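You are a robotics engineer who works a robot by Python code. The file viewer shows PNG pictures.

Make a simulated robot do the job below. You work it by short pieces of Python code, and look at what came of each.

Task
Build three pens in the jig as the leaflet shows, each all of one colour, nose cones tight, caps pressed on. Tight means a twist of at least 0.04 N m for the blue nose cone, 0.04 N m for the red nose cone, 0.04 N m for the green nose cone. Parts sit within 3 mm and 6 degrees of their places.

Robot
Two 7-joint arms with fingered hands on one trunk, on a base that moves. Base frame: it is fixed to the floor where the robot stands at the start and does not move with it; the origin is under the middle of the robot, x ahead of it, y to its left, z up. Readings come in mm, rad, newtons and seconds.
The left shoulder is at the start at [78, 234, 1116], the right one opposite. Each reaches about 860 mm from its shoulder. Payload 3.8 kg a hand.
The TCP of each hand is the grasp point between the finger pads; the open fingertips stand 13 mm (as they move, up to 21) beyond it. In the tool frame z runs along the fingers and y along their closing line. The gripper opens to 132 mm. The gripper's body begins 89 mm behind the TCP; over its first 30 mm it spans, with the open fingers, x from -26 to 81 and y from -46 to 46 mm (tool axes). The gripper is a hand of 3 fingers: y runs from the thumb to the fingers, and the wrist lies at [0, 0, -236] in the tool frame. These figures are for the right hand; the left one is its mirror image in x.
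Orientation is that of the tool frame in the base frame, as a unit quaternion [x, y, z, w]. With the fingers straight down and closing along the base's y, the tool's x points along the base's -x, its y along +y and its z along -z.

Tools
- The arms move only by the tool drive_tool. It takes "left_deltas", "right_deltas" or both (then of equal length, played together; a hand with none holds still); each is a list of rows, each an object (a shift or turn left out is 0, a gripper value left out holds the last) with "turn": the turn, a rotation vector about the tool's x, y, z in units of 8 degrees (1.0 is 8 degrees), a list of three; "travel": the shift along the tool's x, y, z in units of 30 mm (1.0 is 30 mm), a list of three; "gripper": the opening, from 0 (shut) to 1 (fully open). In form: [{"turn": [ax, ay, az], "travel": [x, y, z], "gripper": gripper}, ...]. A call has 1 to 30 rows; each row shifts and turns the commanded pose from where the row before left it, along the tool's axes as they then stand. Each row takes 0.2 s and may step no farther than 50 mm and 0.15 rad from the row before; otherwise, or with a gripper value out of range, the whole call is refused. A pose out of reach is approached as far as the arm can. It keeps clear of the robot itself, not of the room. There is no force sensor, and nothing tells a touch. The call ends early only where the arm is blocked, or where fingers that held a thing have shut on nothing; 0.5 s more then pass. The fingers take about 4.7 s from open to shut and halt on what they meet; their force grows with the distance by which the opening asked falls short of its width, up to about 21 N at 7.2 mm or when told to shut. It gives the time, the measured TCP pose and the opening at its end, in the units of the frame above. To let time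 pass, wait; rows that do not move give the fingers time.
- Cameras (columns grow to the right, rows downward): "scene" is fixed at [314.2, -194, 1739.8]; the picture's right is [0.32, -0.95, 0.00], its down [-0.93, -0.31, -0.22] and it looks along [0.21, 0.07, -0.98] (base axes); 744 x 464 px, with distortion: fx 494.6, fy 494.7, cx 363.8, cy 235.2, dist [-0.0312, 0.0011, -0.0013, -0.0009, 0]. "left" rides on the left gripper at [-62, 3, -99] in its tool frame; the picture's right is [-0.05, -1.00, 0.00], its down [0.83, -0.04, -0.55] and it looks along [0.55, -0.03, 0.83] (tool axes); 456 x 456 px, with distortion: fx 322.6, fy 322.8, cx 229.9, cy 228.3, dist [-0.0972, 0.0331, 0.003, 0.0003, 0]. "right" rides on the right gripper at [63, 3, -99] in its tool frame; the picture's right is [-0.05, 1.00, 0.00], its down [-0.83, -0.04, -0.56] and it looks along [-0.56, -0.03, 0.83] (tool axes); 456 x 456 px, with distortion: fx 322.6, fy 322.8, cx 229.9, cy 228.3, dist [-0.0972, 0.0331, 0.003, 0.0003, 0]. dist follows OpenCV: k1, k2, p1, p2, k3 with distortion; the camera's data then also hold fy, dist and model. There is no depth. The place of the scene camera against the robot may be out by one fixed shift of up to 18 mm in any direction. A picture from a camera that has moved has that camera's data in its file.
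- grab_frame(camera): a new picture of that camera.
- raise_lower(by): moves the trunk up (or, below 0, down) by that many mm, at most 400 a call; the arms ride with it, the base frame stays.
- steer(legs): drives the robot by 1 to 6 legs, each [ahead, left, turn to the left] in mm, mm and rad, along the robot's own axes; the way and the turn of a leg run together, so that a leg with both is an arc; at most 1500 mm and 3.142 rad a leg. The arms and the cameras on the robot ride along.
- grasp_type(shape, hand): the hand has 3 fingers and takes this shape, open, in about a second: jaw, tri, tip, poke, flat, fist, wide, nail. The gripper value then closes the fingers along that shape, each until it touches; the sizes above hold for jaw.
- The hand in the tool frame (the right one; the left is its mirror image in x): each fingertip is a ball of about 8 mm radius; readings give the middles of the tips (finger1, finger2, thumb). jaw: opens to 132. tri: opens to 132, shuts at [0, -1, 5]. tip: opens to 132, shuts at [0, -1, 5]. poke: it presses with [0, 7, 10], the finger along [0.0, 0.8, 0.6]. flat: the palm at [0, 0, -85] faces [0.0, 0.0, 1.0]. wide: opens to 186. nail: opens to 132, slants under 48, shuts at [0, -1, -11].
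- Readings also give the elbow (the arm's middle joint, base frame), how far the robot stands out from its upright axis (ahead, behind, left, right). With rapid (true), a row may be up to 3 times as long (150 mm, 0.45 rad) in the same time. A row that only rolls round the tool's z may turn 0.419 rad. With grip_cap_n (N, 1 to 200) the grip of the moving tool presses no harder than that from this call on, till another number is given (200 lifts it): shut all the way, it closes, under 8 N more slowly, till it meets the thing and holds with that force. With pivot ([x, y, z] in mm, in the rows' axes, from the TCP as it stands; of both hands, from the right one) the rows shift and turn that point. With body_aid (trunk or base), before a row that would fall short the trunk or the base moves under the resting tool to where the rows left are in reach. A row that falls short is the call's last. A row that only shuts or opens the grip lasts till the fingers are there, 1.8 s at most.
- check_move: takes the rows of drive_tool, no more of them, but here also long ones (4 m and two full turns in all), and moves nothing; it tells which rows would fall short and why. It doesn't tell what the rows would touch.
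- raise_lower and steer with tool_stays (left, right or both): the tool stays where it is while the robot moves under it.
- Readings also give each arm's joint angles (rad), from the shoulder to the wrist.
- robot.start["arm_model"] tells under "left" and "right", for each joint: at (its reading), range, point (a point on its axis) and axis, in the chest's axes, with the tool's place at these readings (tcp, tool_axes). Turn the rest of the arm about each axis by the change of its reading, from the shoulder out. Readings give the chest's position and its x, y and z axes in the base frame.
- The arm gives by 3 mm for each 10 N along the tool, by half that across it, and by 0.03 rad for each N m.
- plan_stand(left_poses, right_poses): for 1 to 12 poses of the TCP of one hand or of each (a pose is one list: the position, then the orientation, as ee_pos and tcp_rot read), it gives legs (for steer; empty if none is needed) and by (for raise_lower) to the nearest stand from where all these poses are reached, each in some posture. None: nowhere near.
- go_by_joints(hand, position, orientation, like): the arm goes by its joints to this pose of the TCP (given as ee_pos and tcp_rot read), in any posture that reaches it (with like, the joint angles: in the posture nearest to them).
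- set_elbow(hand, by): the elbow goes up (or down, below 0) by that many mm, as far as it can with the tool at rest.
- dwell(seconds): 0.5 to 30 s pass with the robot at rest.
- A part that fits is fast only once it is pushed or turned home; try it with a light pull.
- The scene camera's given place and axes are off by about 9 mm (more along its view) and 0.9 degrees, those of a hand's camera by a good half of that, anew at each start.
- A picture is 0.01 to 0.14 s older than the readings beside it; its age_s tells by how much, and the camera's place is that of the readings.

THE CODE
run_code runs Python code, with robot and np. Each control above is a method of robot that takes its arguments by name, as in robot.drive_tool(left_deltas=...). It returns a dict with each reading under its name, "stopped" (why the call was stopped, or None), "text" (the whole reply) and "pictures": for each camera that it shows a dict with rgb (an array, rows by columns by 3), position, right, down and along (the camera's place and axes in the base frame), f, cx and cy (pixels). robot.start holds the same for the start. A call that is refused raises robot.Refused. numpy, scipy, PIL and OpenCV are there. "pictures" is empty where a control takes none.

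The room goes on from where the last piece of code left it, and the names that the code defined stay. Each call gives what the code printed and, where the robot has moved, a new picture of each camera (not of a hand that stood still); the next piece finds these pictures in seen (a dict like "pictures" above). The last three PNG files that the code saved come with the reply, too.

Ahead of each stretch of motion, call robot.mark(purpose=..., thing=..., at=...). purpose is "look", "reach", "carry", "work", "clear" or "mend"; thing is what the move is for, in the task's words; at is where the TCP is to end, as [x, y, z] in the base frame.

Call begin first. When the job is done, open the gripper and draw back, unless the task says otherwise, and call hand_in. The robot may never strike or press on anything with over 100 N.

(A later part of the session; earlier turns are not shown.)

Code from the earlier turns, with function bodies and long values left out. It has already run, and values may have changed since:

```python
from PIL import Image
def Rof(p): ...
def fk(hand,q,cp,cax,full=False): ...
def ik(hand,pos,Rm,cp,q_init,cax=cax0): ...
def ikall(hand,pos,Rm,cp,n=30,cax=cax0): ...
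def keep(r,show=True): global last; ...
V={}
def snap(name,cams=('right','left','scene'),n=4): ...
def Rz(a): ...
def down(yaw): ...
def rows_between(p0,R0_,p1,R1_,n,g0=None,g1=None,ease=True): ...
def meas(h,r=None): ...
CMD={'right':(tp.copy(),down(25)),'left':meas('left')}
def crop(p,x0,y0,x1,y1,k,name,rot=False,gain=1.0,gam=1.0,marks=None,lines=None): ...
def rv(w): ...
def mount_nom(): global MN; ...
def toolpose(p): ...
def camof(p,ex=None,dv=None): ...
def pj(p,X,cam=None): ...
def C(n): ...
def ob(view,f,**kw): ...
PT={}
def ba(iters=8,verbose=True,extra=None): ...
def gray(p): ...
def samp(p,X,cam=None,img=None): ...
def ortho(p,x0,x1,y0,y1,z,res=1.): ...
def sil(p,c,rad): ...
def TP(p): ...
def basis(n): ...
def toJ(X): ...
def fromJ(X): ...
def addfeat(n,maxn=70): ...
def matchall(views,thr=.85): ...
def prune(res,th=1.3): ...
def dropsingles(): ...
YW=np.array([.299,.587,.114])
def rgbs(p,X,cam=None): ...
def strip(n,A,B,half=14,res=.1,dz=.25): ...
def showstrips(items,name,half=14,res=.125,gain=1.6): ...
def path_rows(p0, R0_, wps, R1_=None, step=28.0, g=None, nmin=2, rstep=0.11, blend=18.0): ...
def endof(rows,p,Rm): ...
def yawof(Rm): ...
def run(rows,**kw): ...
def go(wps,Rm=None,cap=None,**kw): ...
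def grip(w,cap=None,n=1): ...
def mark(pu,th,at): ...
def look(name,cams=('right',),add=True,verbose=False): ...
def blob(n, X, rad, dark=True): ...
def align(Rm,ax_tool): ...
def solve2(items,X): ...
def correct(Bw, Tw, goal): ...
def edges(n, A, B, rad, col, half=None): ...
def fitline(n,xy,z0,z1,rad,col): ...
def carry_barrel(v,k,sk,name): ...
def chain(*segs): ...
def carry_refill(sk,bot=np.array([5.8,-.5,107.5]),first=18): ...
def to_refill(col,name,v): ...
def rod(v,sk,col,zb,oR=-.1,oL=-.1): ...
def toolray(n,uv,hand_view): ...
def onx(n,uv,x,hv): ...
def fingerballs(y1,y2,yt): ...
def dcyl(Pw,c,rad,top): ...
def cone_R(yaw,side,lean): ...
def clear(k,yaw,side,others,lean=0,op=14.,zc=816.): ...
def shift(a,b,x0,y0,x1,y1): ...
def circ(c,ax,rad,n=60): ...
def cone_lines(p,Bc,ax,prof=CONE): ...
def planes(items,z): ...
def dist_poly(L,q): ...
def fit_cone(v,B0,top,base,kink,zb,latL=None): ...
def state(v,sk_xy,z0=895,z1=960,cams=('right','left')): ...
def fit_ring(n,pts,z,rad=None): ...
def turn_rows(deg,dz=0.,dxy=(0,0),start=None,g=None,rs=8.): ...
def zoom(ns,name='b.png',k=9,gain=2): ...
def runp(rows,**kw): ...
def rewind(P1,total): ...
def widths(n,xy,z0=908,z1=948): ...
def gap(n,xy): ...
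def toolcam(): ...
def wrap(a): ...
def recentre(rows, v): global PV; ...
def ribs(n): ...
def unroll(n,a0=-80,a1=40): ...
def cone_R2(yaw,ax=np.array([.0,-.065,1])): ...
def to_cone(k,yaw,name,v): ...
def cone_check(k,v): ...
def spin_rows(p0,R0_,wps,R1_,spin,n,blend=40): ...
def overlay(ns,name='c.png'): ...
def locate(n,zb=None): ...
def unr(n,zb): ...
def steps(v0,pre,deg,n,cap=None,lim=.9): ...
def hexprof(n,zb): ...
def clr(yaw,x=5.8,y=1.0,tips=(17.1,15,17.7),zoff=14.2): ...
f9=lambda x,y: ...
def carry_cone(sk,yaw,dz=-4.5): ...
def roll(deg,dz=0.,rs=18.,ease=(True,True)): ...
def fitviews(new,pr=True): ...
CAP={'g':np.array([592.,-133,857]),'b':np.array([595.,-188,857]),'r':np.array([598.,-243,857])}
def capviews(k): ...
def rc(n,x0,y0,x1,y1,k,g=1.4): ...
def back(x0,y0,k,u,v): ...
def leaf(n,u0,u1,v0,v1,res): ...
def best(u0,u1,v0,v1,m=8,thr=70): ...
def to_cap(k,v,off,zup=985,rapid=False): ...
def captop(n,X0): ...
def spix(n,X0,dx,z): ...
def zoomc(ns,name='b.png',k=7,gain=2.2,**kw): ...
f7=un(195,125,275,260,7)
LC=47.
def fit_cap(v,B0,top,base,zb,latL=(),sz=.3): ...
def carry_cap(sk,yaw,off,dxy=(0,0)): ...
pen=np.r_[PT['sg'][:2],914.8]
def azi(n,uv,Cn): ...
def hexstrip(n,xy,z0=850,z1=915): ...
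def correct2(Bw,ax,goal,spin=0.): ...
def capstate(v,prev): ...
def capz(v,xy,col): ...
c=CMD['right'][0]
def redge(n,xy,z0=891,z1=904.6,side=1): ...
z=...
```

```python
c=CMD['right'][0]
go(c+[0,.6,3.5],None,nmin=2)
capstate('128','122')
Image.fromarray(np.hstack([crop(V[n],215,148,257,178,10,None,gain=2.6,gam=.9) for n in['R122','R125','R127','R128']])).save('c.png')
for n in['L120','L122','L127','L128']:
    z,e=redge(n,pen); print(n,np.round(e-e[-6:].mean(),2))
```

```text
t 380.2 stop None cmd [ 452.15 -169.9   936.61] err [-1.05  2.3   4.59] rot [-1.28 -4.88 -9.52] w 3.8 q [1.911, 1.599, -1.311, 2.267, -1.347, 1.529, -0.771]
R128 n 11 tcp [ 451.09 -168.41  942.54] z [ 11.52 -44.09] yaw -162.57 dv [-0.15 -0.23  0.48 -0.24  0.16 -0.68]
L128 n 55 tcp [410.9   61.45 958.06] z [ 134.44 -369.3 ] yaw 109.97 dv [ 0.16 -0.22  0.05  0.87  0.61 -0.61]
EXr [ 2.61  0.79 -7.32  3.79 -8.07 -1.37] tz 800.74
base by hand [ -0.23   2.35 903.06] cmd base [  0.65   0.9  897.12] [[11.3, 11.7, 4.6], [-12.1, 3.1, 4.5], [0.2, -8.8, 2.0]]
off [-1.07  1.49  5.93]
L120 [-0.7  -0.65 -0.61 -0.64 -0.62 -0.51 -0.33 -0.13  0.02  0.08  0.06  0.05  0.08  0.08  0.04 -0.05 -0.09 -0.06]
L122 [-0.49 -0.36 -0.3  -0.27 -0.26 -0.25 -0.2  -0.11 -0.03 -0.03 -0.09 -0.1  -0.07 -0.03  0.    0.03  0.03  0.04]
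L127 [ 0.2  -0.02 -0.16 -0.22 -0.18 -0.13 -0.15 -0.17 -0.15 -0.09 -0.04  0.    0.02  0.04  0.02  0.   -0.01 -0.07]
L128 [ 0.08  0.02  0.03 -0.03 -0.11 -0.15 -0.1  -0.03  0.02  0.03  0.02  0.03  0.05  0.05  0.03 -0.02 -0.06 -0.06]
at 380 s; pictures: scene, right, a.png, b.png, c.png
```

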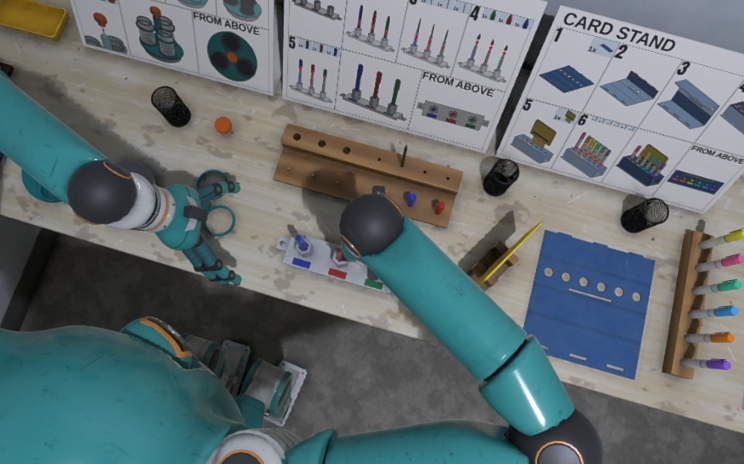

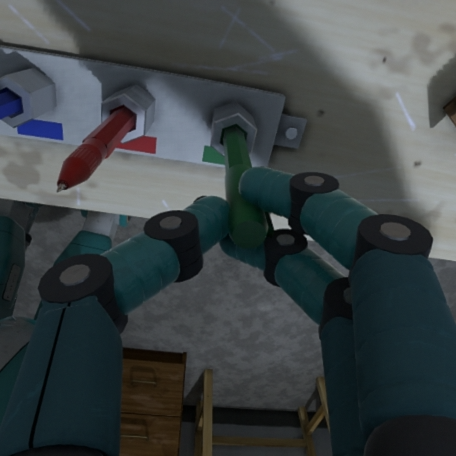

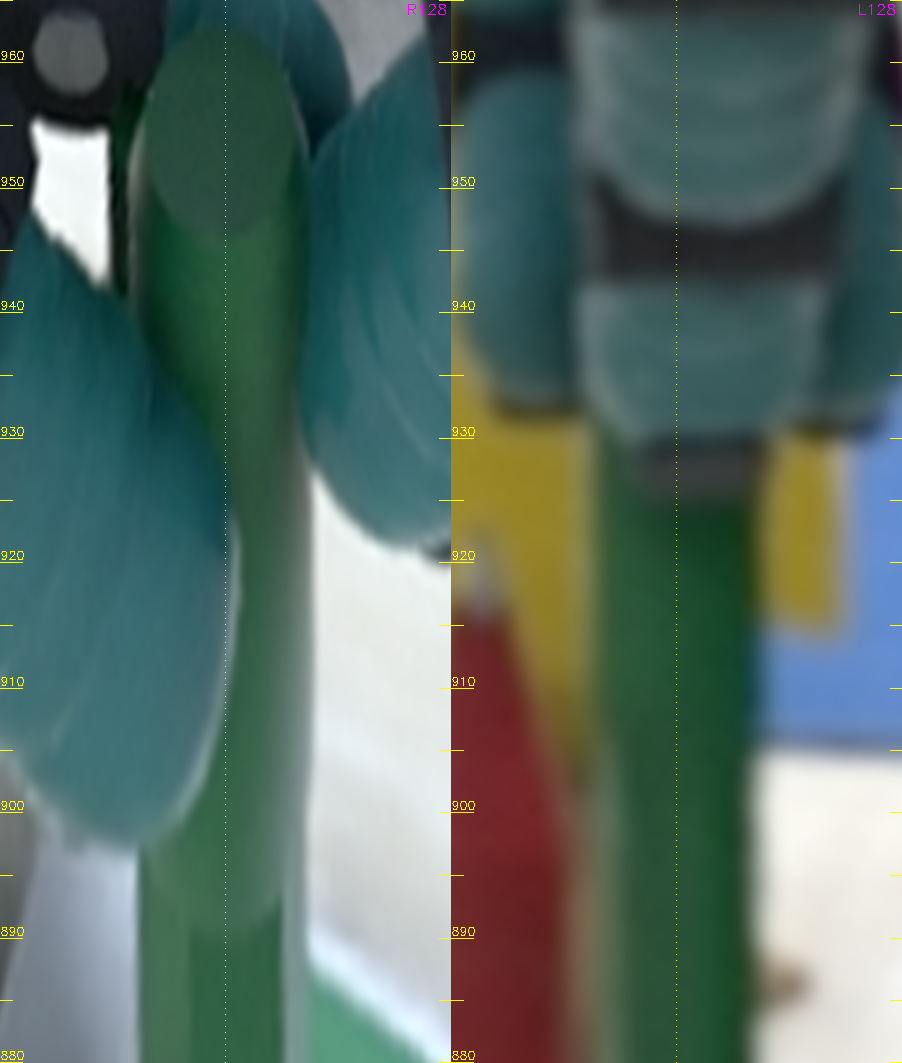

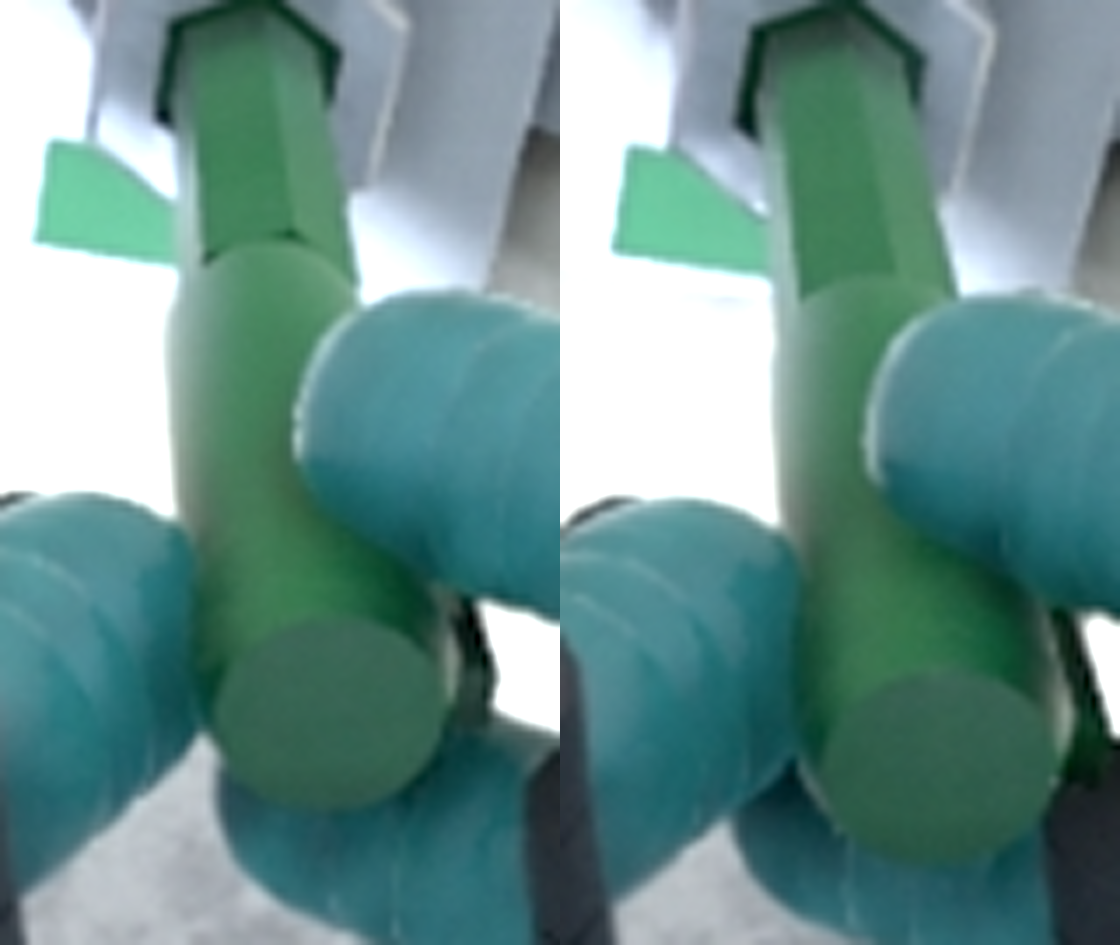

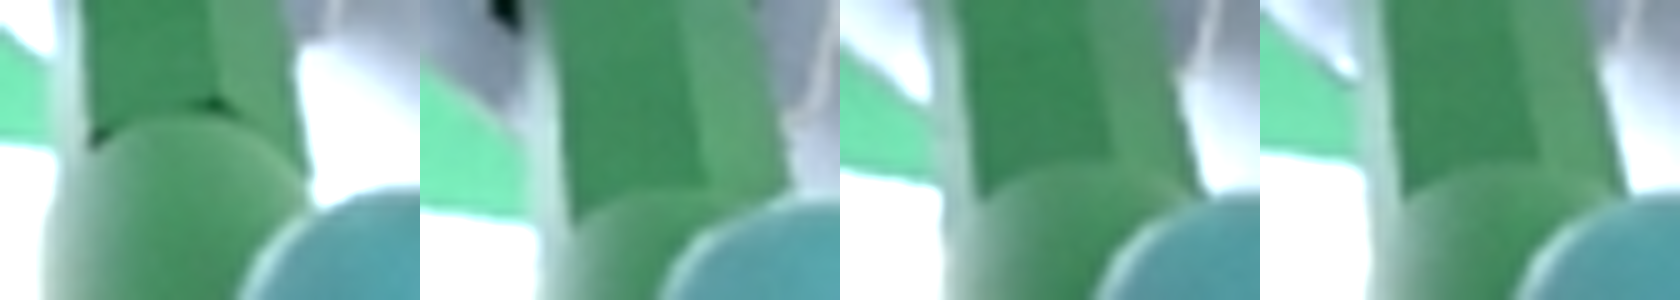

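```python
c=CMD['right'][0]
go(c+[-.3,.3,-11],None,nmin=4)
snap('129',('right','left'),4)
mark('clear','green cap',CMD['right'][0]+[0,0,8])
run([{'gripper':20/132,'travel':[0,0,-1.5/30]},{'gripper':20/132},{'gripper':20/132}])
capstate('130','129')
for n in['L125','L130']:
    z,e=redge(n,pen); print(n,np.round(e-e[-6:].mean(),2))
```

```text
t 381.3 stop None cmd [ 451.85 -169.6   925.61] err [-1.75  1.6   9.49] rot [-0.96 -6.85 -9.48] w 4.3 q [1.894, 1.593, -1.314, 2.276, -1.368, 1.513, -0.764]
t 382.4 stop None cmd [ 451.84 -169.53  927.11] err [-2.04  0.73  5.59] rot [-1.28 -4.88 -9.52] w 22.8 q [1.89, 1.593, -1.318, 2.274, -1.37, 1.511, -0.766]
R130 n 8 tcp [ 450.4  -168.22  933.13] z [ 10.91 -44.78] yaw -162.52 dv [ 0.11  0.03 -0.01  0.03 -0.13 -0.19]
L130 n 53 tcp [410.96  61.46 957.95] z [ 134.43 -369.34] yaw 109.97 dv [ 0.13 -0.2   0.1   0.76  0.53 -0.61]
EXr [ 2.62  0.79 -7.33  3.79 -8.08 -1.36] tz 800.74
base by hand [ -0.94   2.51 893.65] cmd base [  0.34   1.27 887.62] [[11.7, 21.3, 5.3], [-11.5, 18.5, 5.5], [-0.4, -17.6, 3.0]]
off [-1.44  1.32  6.02]
L125 [ 0.62  0.61  0.61  0.56  0.44  0.24  0.02 -0.08 -0.04 -0.01 -0.03 -0.08 -0.11 -0.07 -0.01  0.04  0.07  0.08]
L130 [ 0.56  0.51  0.47  0.37  0.22  0.04 -0.1  -0.14 -0.09 -0.06 -0.03  0.01  0.02 -0.01 -0.02  0.01  0.02 -0.02]
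at 382 s; pictures: scene, right, a.png, b.png
```

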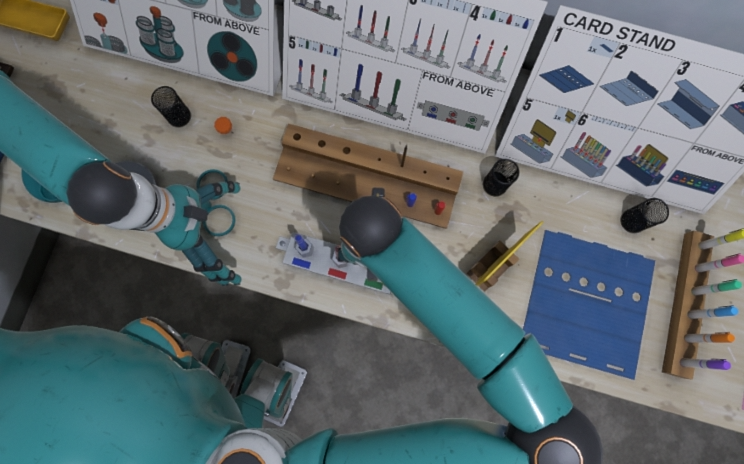

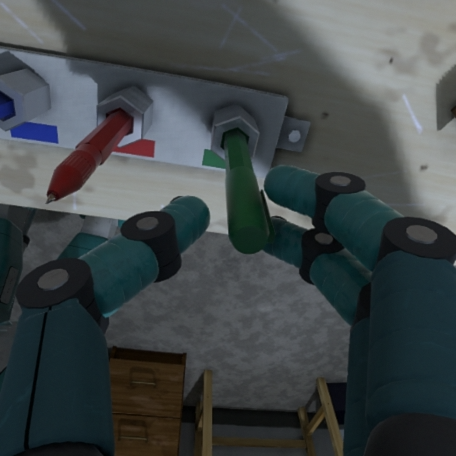

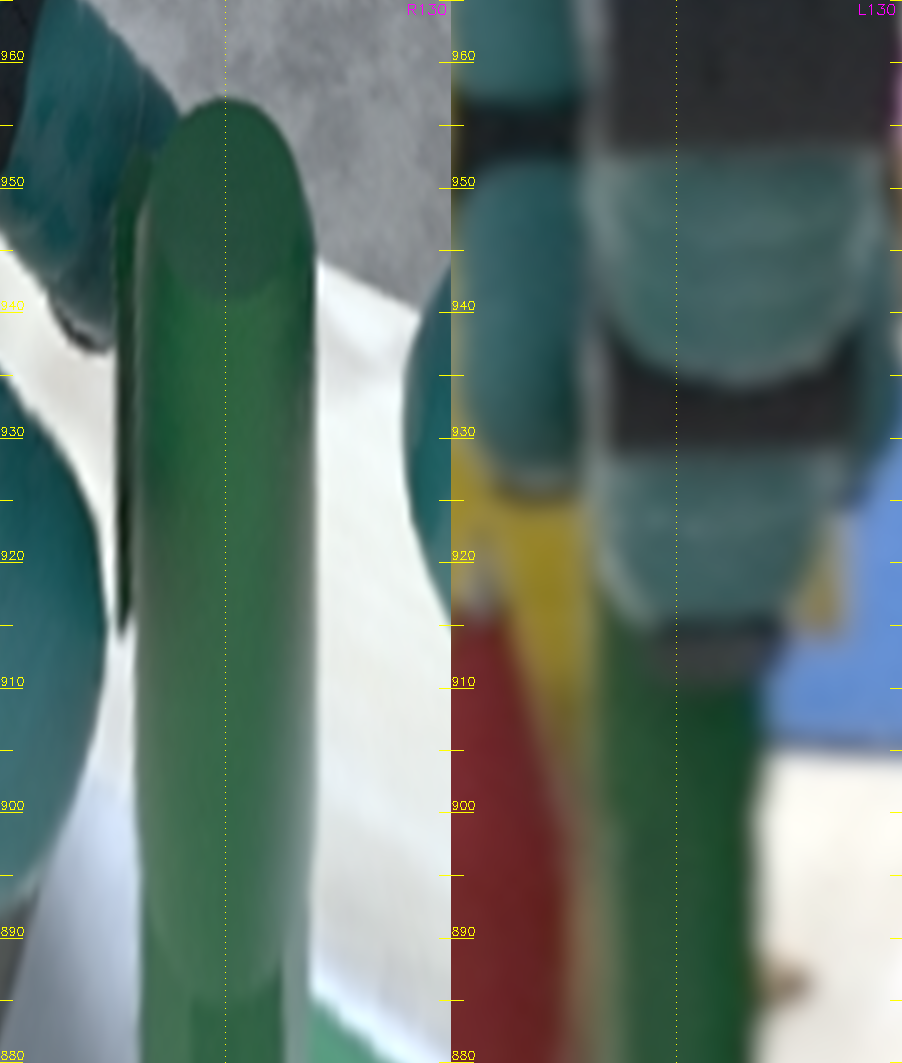

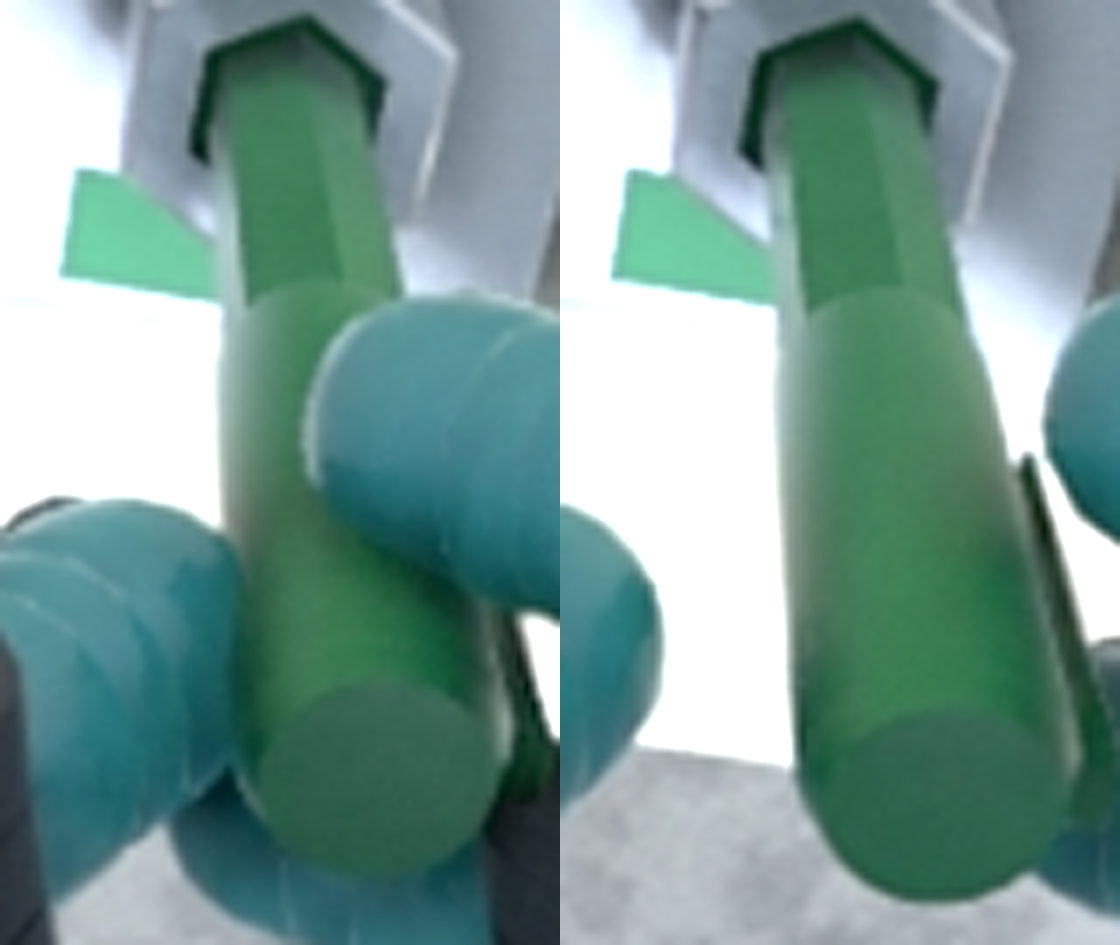

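```python
KG=np.array([0,3.6,4.5])
tgt=to_cap('b','131',[-.6,.6,6.0])
```

```text
t 387.7 stop None cmd [ 597.71 -194.38  868.57] err [-1.81  0.58  7.03] rot [ 2.14 -3.93 -7.83] w 20.0 q [1.897, 1.332, -1.552, 1.665, -1.395, 1.351, 2.229]
R131 n 13 tcp [ 596.17 -194.06  874.7 ] z [1.1  3.68] yaw 3.64 dv [-0.12  0.09 -0.48  0.    0.64  0.01]
L131 n 55 tcp [411.11  61.66 958.17] z [ 134.84 -369.29] yaw 109.98 dv [ 0.22 -0.15  0.16  0.79  0.35 -0.57]
EXr [ 2.62  0.8  -7.32  3.78 -8.1  -1.37] tz 800.74
cmd err [-1.54  0.32  6.12] to go [  0.94   0.28 -26.12]
at 388 s; pictures: scene, right, a.png
```

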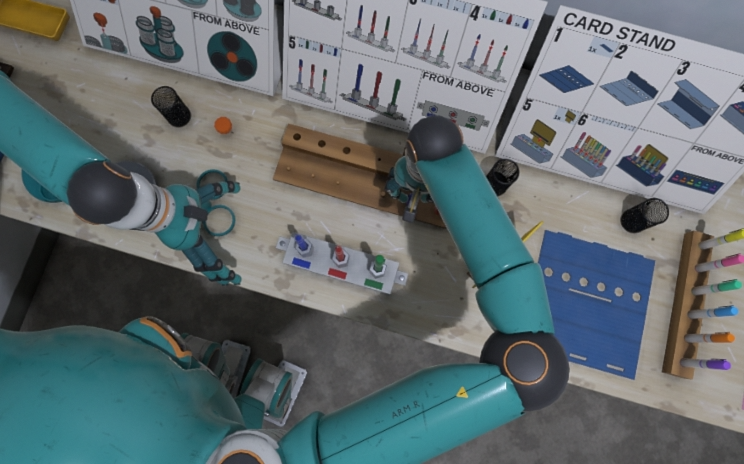

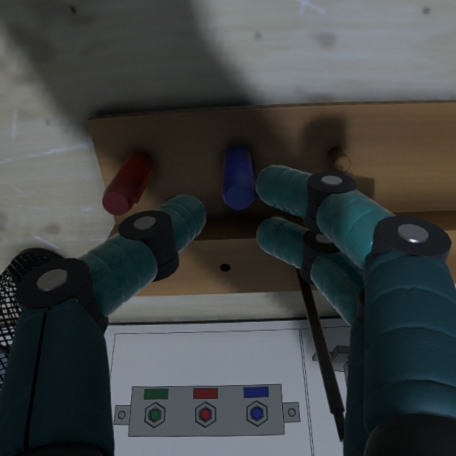

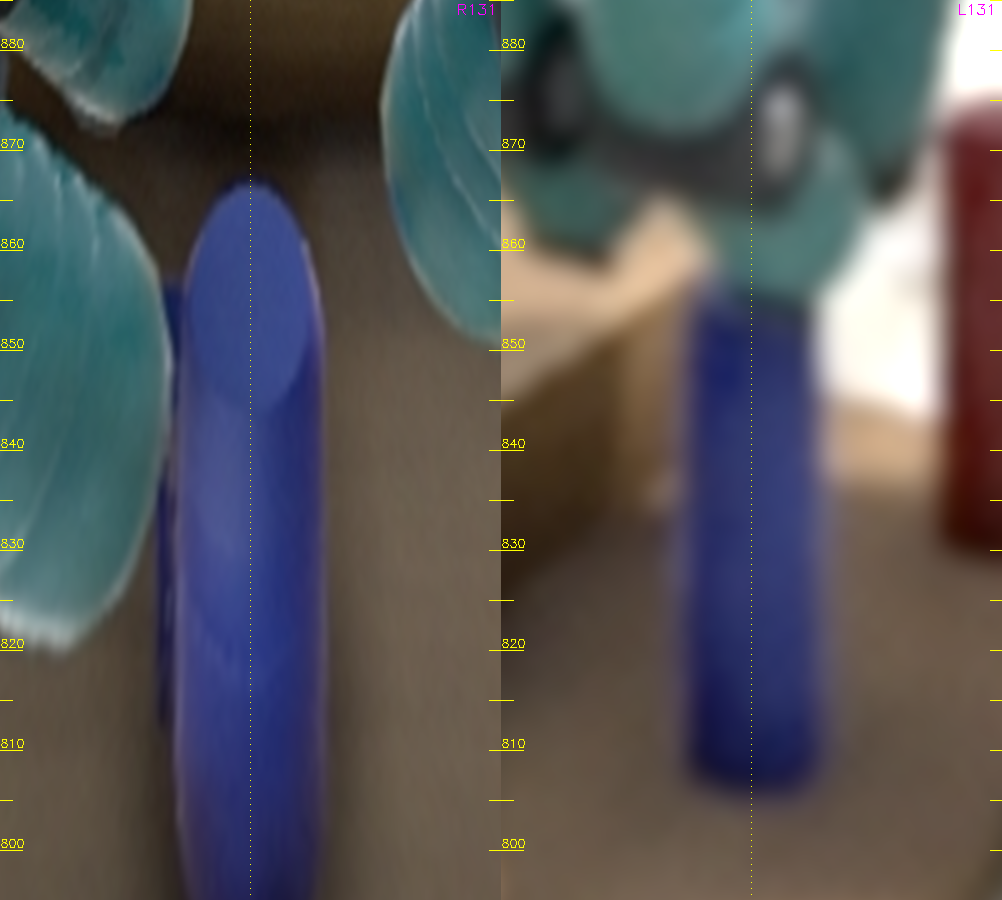

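```python
go(CMD['right'][0]+[.3,.25,-26.1],None,step=8)
look('132',('right',),add=False); t,Rm=TP(V['R132']); X=captop('R132',CAP['b']); e=Rm.T@(X-[0,0,12]-t); print('in tool',e); z0_=t[2]
assert np.linalg.norm((e-KG)[:2])<1.5
grip(0,cap=10,n=3)
mark('carry','blue cap',np.r_[PT['sb'][:2],940])
go(CMD['right'][0]+[0,.5,14],None,nmin=3); look('133',('right','left'),add=False); zoomc(['R132','R133']); print(TP(V['R133'])[0][2]-z0_)
showstrips([(n,np.r_[CAP['b'][:2],795],np.r_[CAP['b'][:2],885]) for n in['R133','L133']]+[('L133',np.r_[CAP['g'][:2],795],np.r_[CAP['g'][:2],885])],'a.png',half=20,res=.1,gain=2)
```

```text
t 388.8 stop None cmd [ 598.01 -194.13  842.47] err [-1.01  1.43  5.13] rot [ 6.    0.21 -1.77] w 20.0 q [1.852, 1.311, -1.562, 1.656, -1.424, 1.304, 2.232]
R132 n 2 tcp [ 596.82 -193.22  848.08] z [1.16 4.9 ] yaw 3.81 dv [-0.01  0.09 -0.18  0.06  0.19  0.05]
EXr [ 2.62  0.8  -7.31  3.78 -8.11 -1.37] tz 800.74
in tool [-0.29  2.95  4.03]
t 390.4 stop None cmd [ 598.01 -194.13  842.47] err [-0.91  1.23  5.43] rot [ 6.    0.21 -1.77] w 5.1 q [1.852, 1.311, -1.562, 1.656, -1.424, 1.302, 2.232]
  tips [[12.5, 9.6, 4.7], [-12.0, 10.4, 6.3], [0.5, -8.0, 3.1]]
t 391.3 stop None cmd [ 598.01 -193.63  856.47] err [-0.11  0.13  7.13] rot [ 6.    0.21 -1.77] w 4.8 q [1.873, 1.323, -1.548, 1.66, -1.41, 1.333, 2.229]
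R133 n 5 tcp [ 597.11 -193.55  863.51] z [1.25 5.32] yaw 3.8 dv [-0.11 -0.33  0.3  -0.17 -0.15 -0.3 ]
L133 n 51 tcp [410.98  61.52 957.84] z [ 134.5  -369.48] yaw 109.98 dv [ 0.17 -0.18  0.09  0.57  0.41 -0.55]
EXr [ 2.62  0.79 -7.31  3.79 -8.07 -1.39] tz 800.73
15.427602384079933
at 391 s; pictures: scene, right, b.png, a.png
```

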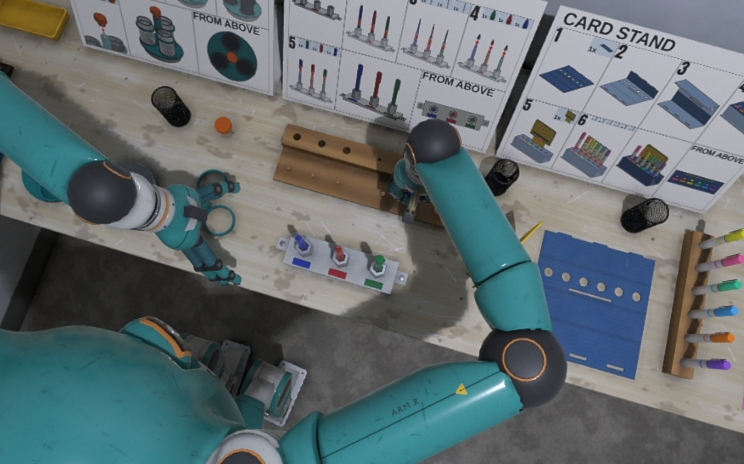

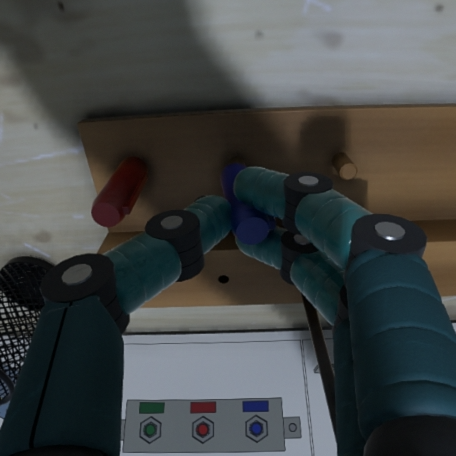

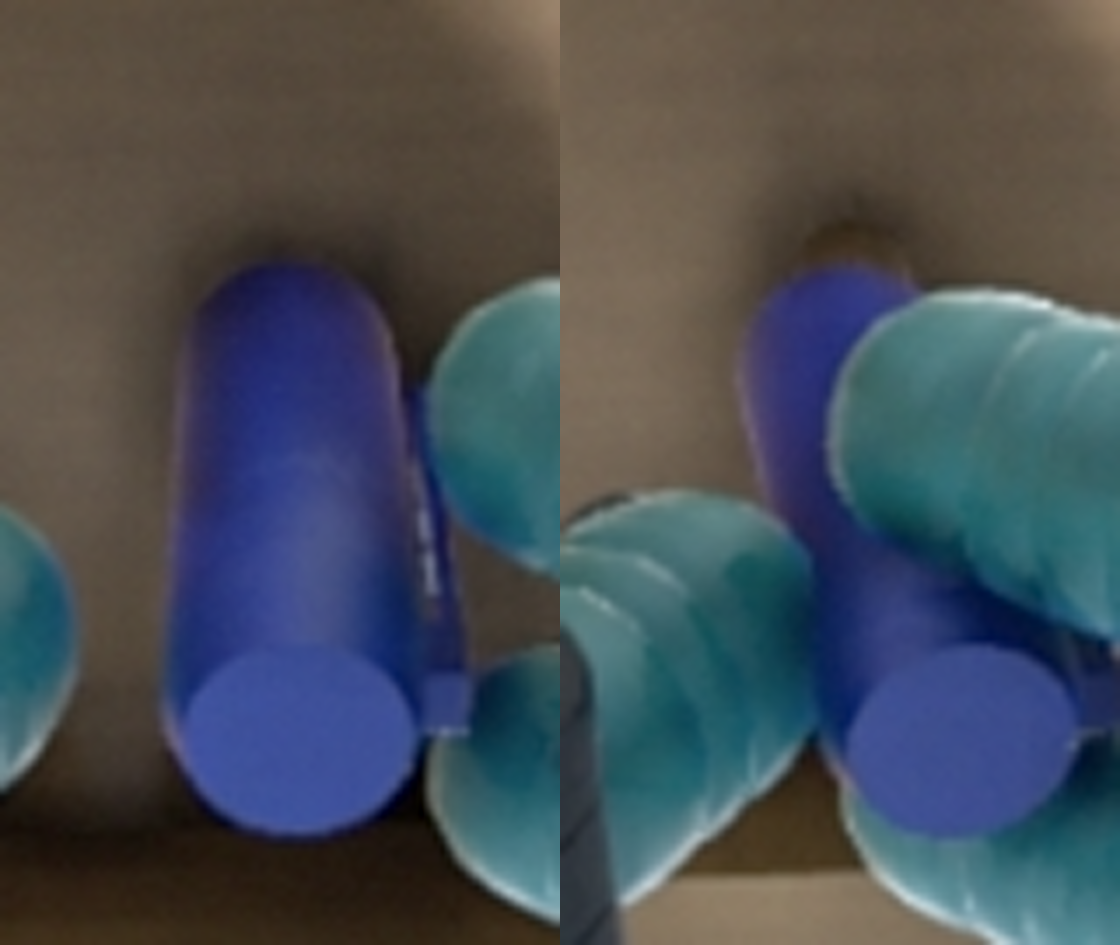

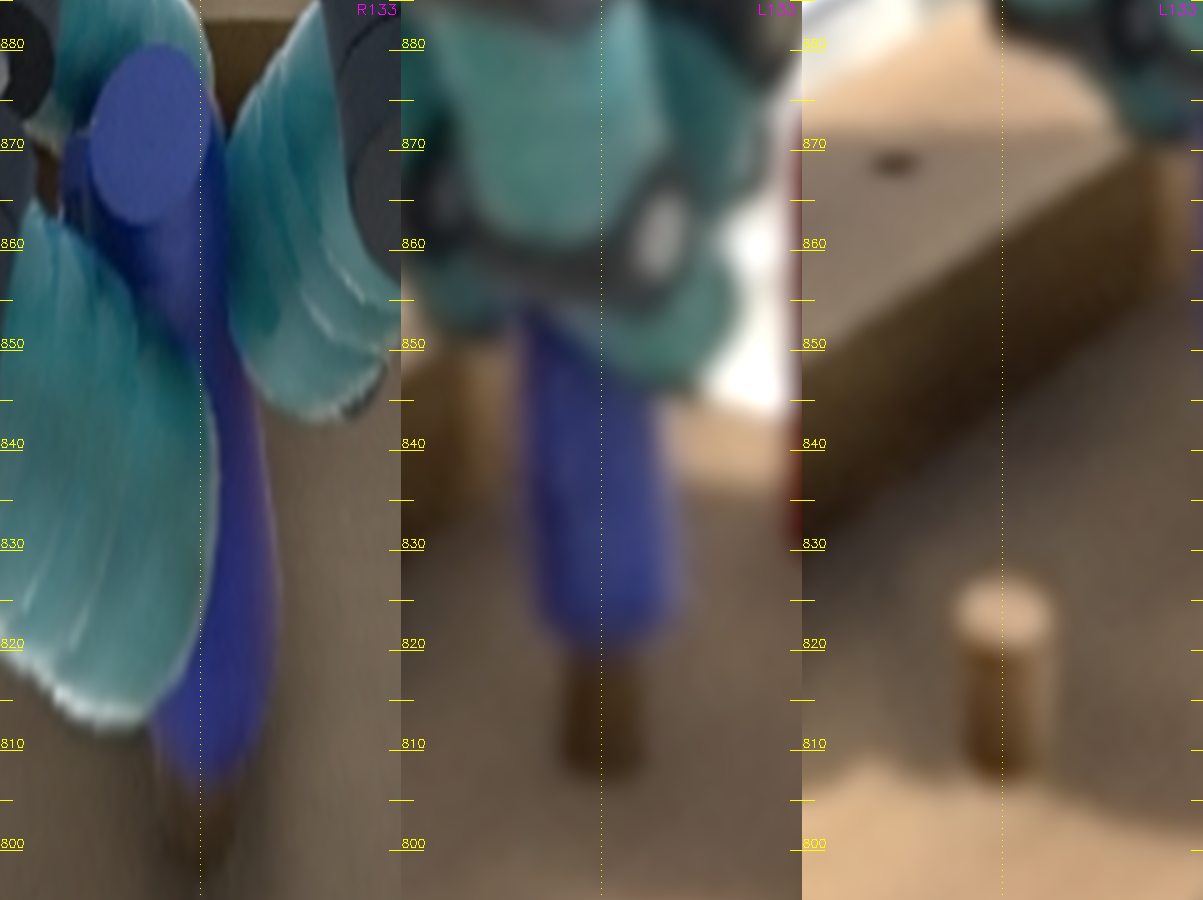

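```python
Bc,ax=fit_cap('133',CAP['b'],f7(402,741),[f7(*q) for q in[(178,375),(190,330),(215,292),(250,270),(290,263),(330,273),(355,292)]],824.4); print('held',Bc-CAP['b'],ax)
t,Rm=TP(V['R133']); cl=azi('R133',f7(545,707),Bc+(LC-2.1)*ax); print('clip',cl,'standing',azi('R132',f7(446,703),CAP['b']-[0,0,2.1]))
T_=Bc+LC*ax; Bc=Bc+[.3,0,0]; ax=(T_-Bc)/LC; HB=Rm.T@(Bc-t); HA=Rm.T@ax; print(HB,HA)
def carry_cap(sk,yaw,off):
    c,Rc=CMD['right']; off=np.array(off); Rg=align(down(yaw),-HA); tgt=np.r_[PT[sk][:2],951.]-Rg@HB-off; spin=(yaw-yawof(Rc))%360
    d=(c-tgt)*[1,1,0]; d/=np.linalg.norm(d); c2=c[:2]
    rows=path_rows(c,Rc,[np.r_[c2,884-off[2]]],step=11); p_,R_=endof(rows,c,Rc)
    rows+=spin_rows(p_,R_,[np.r_[c2,960-off[2]],np.r_[(tgt+d*120)[:2],tgt[2]+9],np.r_[(tgt+d*12)[:2],tgt[2]+9],tgt],Rg,spin,20)
    tx=robot.check_move(right_deltas=rows)['text']; assert 'every row' in tx,tx
    run(rows,rapid=True)
yw=4+(272.5-cl[0]); print(yw)
carry_cap('sb',yw,[-1.,1.2,6.3])
pen=np.r_[PT['sb'][:2]+[0,.2],914.8]
state('134',pen,890,1000); zoomc(['R133','R134'])
```

```text
res [ 0.01 -0.01  0.75 -0.95 -0.2   0.26  0.46  0.2  -0.31  0.02]
held [ -0.07  -0.81 -31.67] [0.01 0.13 0.99]
clip (np.float64(96.2), np.float64(8.0)) standing (np.float64(98.2), np.float64(7.9))
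[-0.08  2.34 39.12] [-0.02  0.13 -0.99]
180.3
t 396.1 stop None cmd [446.71 -28.38 983.17] err [1.09 0.88 6.13] rot [ 6.77 -2.04 -3.15] w 4.8 q [2.068, 1.077, -1.229, 2.112, -1.25, 1.731, -0.058]
R134 n 21 tcp [447.91 -26.71 989.37] z [ -13.59 -124.29] yaw -179.9 dv [ 0.05 -0.56  0.54 -0.81  0.24  1.35]
L134 n 56 tcp [411.   61.6 957.8] z [ 134.42 -369.66] yaw 109.98 dv [ 0.2  -0.14  0.04  0.34  0.47 -0.61]
EXr [ 2.61  0.8  -7.17  3.8  -8.07 -1.38] tz 800.58
base by hand [  2.27   0.52 950.85] cmd base [  1.   -1.4 944.7] [[12.5, 9.6, 4.7], [-12.1, 10.2, 5.0], [0.0, -8.0, 2.6]]
at 396 s; pictures: scene, right, a.png, b.png
```

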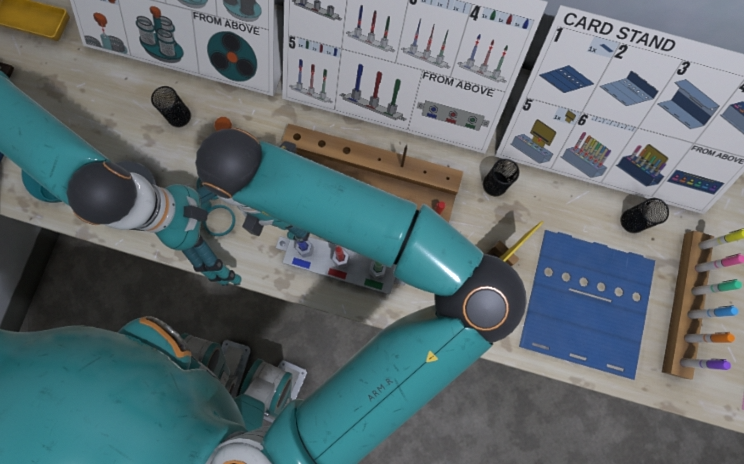

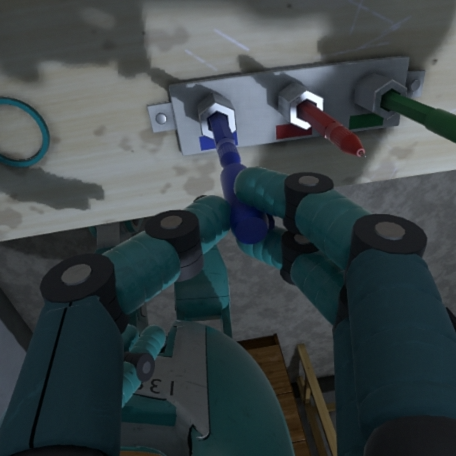

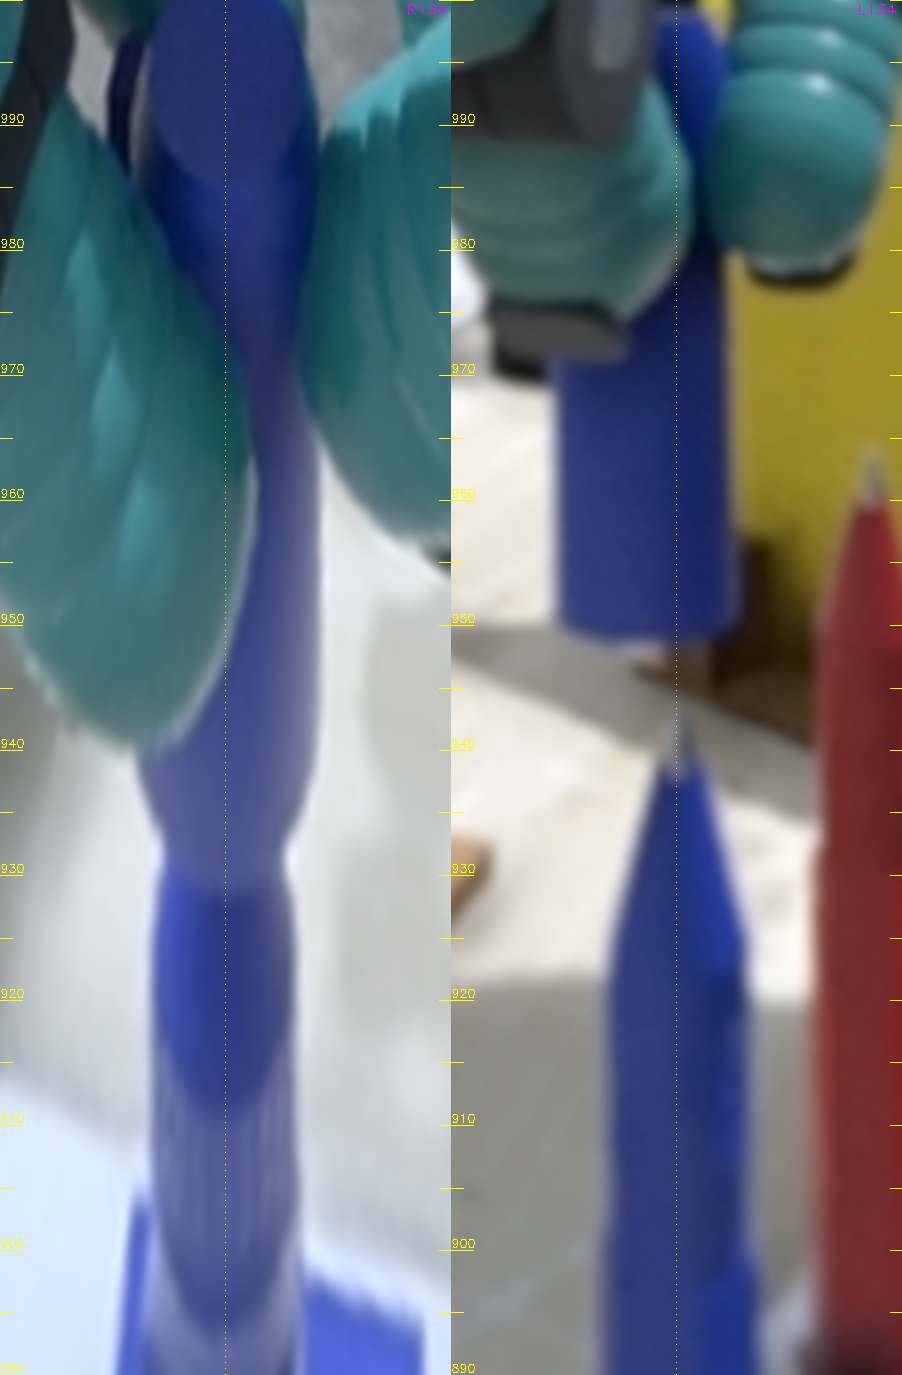

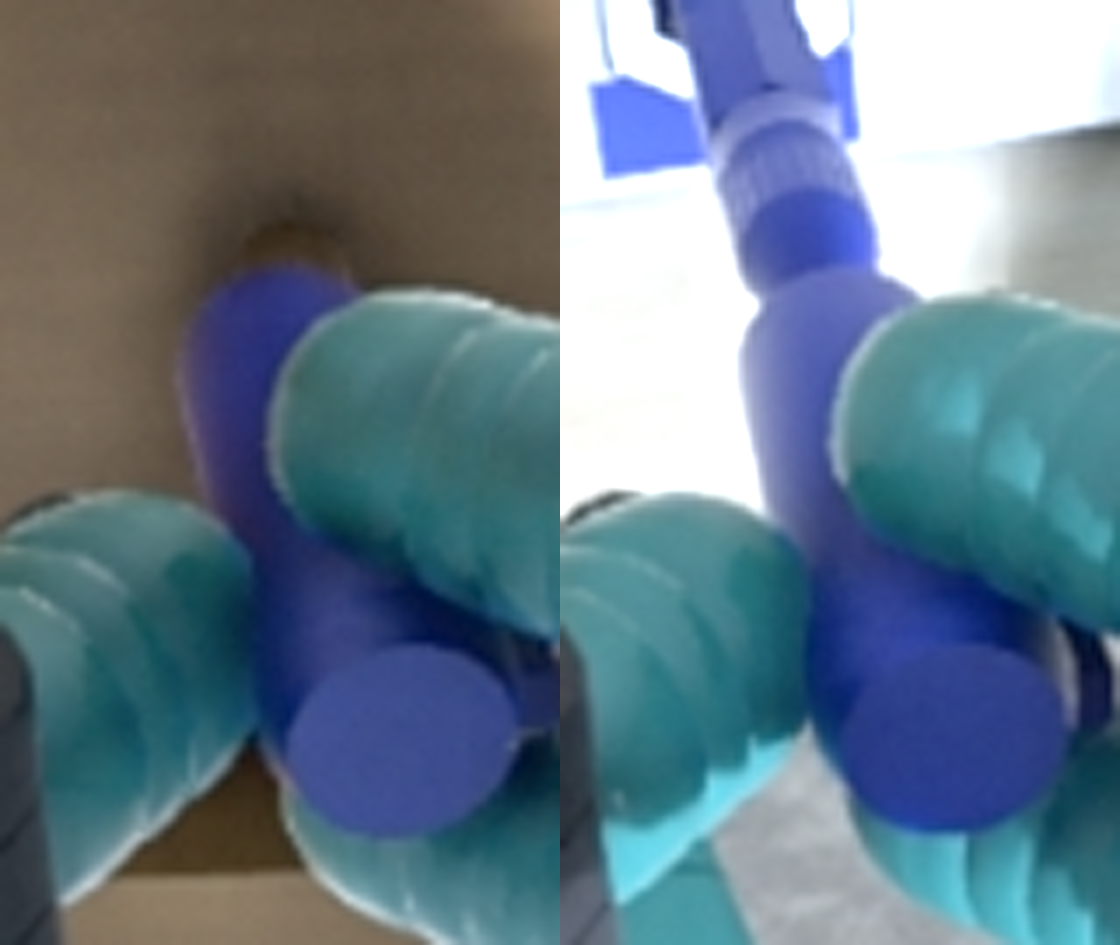

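```python
t,Rm=TP(V['R134']); B0=np.r_[pen[:2],950]
Bc,ax=fit_cap('134',B0,f7(393,738),[f7(*q) for q in[(183,365),(190,328),(215,292),(250,272),(290,266),(330,277),(357,296)]],950.6,[(953,-2.24),(968,-2.6)])
HB=Rm.T@(Bc-t); HA=Rm.T@ax; print(Bc-B0,ax,HB,HA); cl=azi('R134',f7(537,708),Bc+(LC-2.1)*ax); print(cl)
CUR='R134'; p1,R1_=correct2(Bc,ax,np.r_[pen[:2]+[-.15,0],942],float(np.clip(-87.5-cl[0],-5,5)))
run(chain(([p1],R1_,dict(nmin=2,rstep=.11)),([p1+[0,0,-15]],R1_,dict(step=6))))
state('135',pen,890,975); zoomc(['R134','R135'])
Image.fromarray(np.hstack([crop(V[n],225,205,285,255,12,None,gain=2.6,gam=.8) for n in['R132','R135']])).save('c.png')
```

```text
res [-0.06 -0.12 -0.61 -0.24  0.35  0.31  0.17 -0.38 -0.45  0.21 -0.48  0.8 ]
[2.37 0.41 0.66] [0.   0.01 1.  ] [ 0.02  2.43 39.31] [-0.01  0.12 -0.99]
(np.float64(-93.9), np.float64(8.2))
t 397.5 stop None cmd [443.55 -28.99 959.55] err [-0.95  0.59  5.25] rot [-0.32 -2.17 -6.16] w 4.8 q [2.019, 1.073, -1.241, 2.162, -1.309, 1.7, -0.106]
R135 n 16 tcp [442.88 -27.69 964.94] z [  -3.82 -124.16] yaw -175.18 dv [ 0.28  0.4   0.48  0.54 -0.29 -0.41]
L135 n 56 tcp [410.96  61.52 957.84] z [ 134.47 -369.53] yaw 109.99 dv [ 0.17 -0.11  0.03  0.47  0.45 -0.57]
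EXr [ 2.61  0.8  -7.32  3.82 -8.08 -1.44] tz 800.72
base by hand [ -2.08  -0.56 926.23] cmd base [ -1.4   -1.92 920.85] [[12.5, 9.6, 4.7], [-12.1, 10.2, 5.0], [0.0, -8.0, 2.6]]
at 398 s; pictures: scene, right, a.png, b.png, c.png
```

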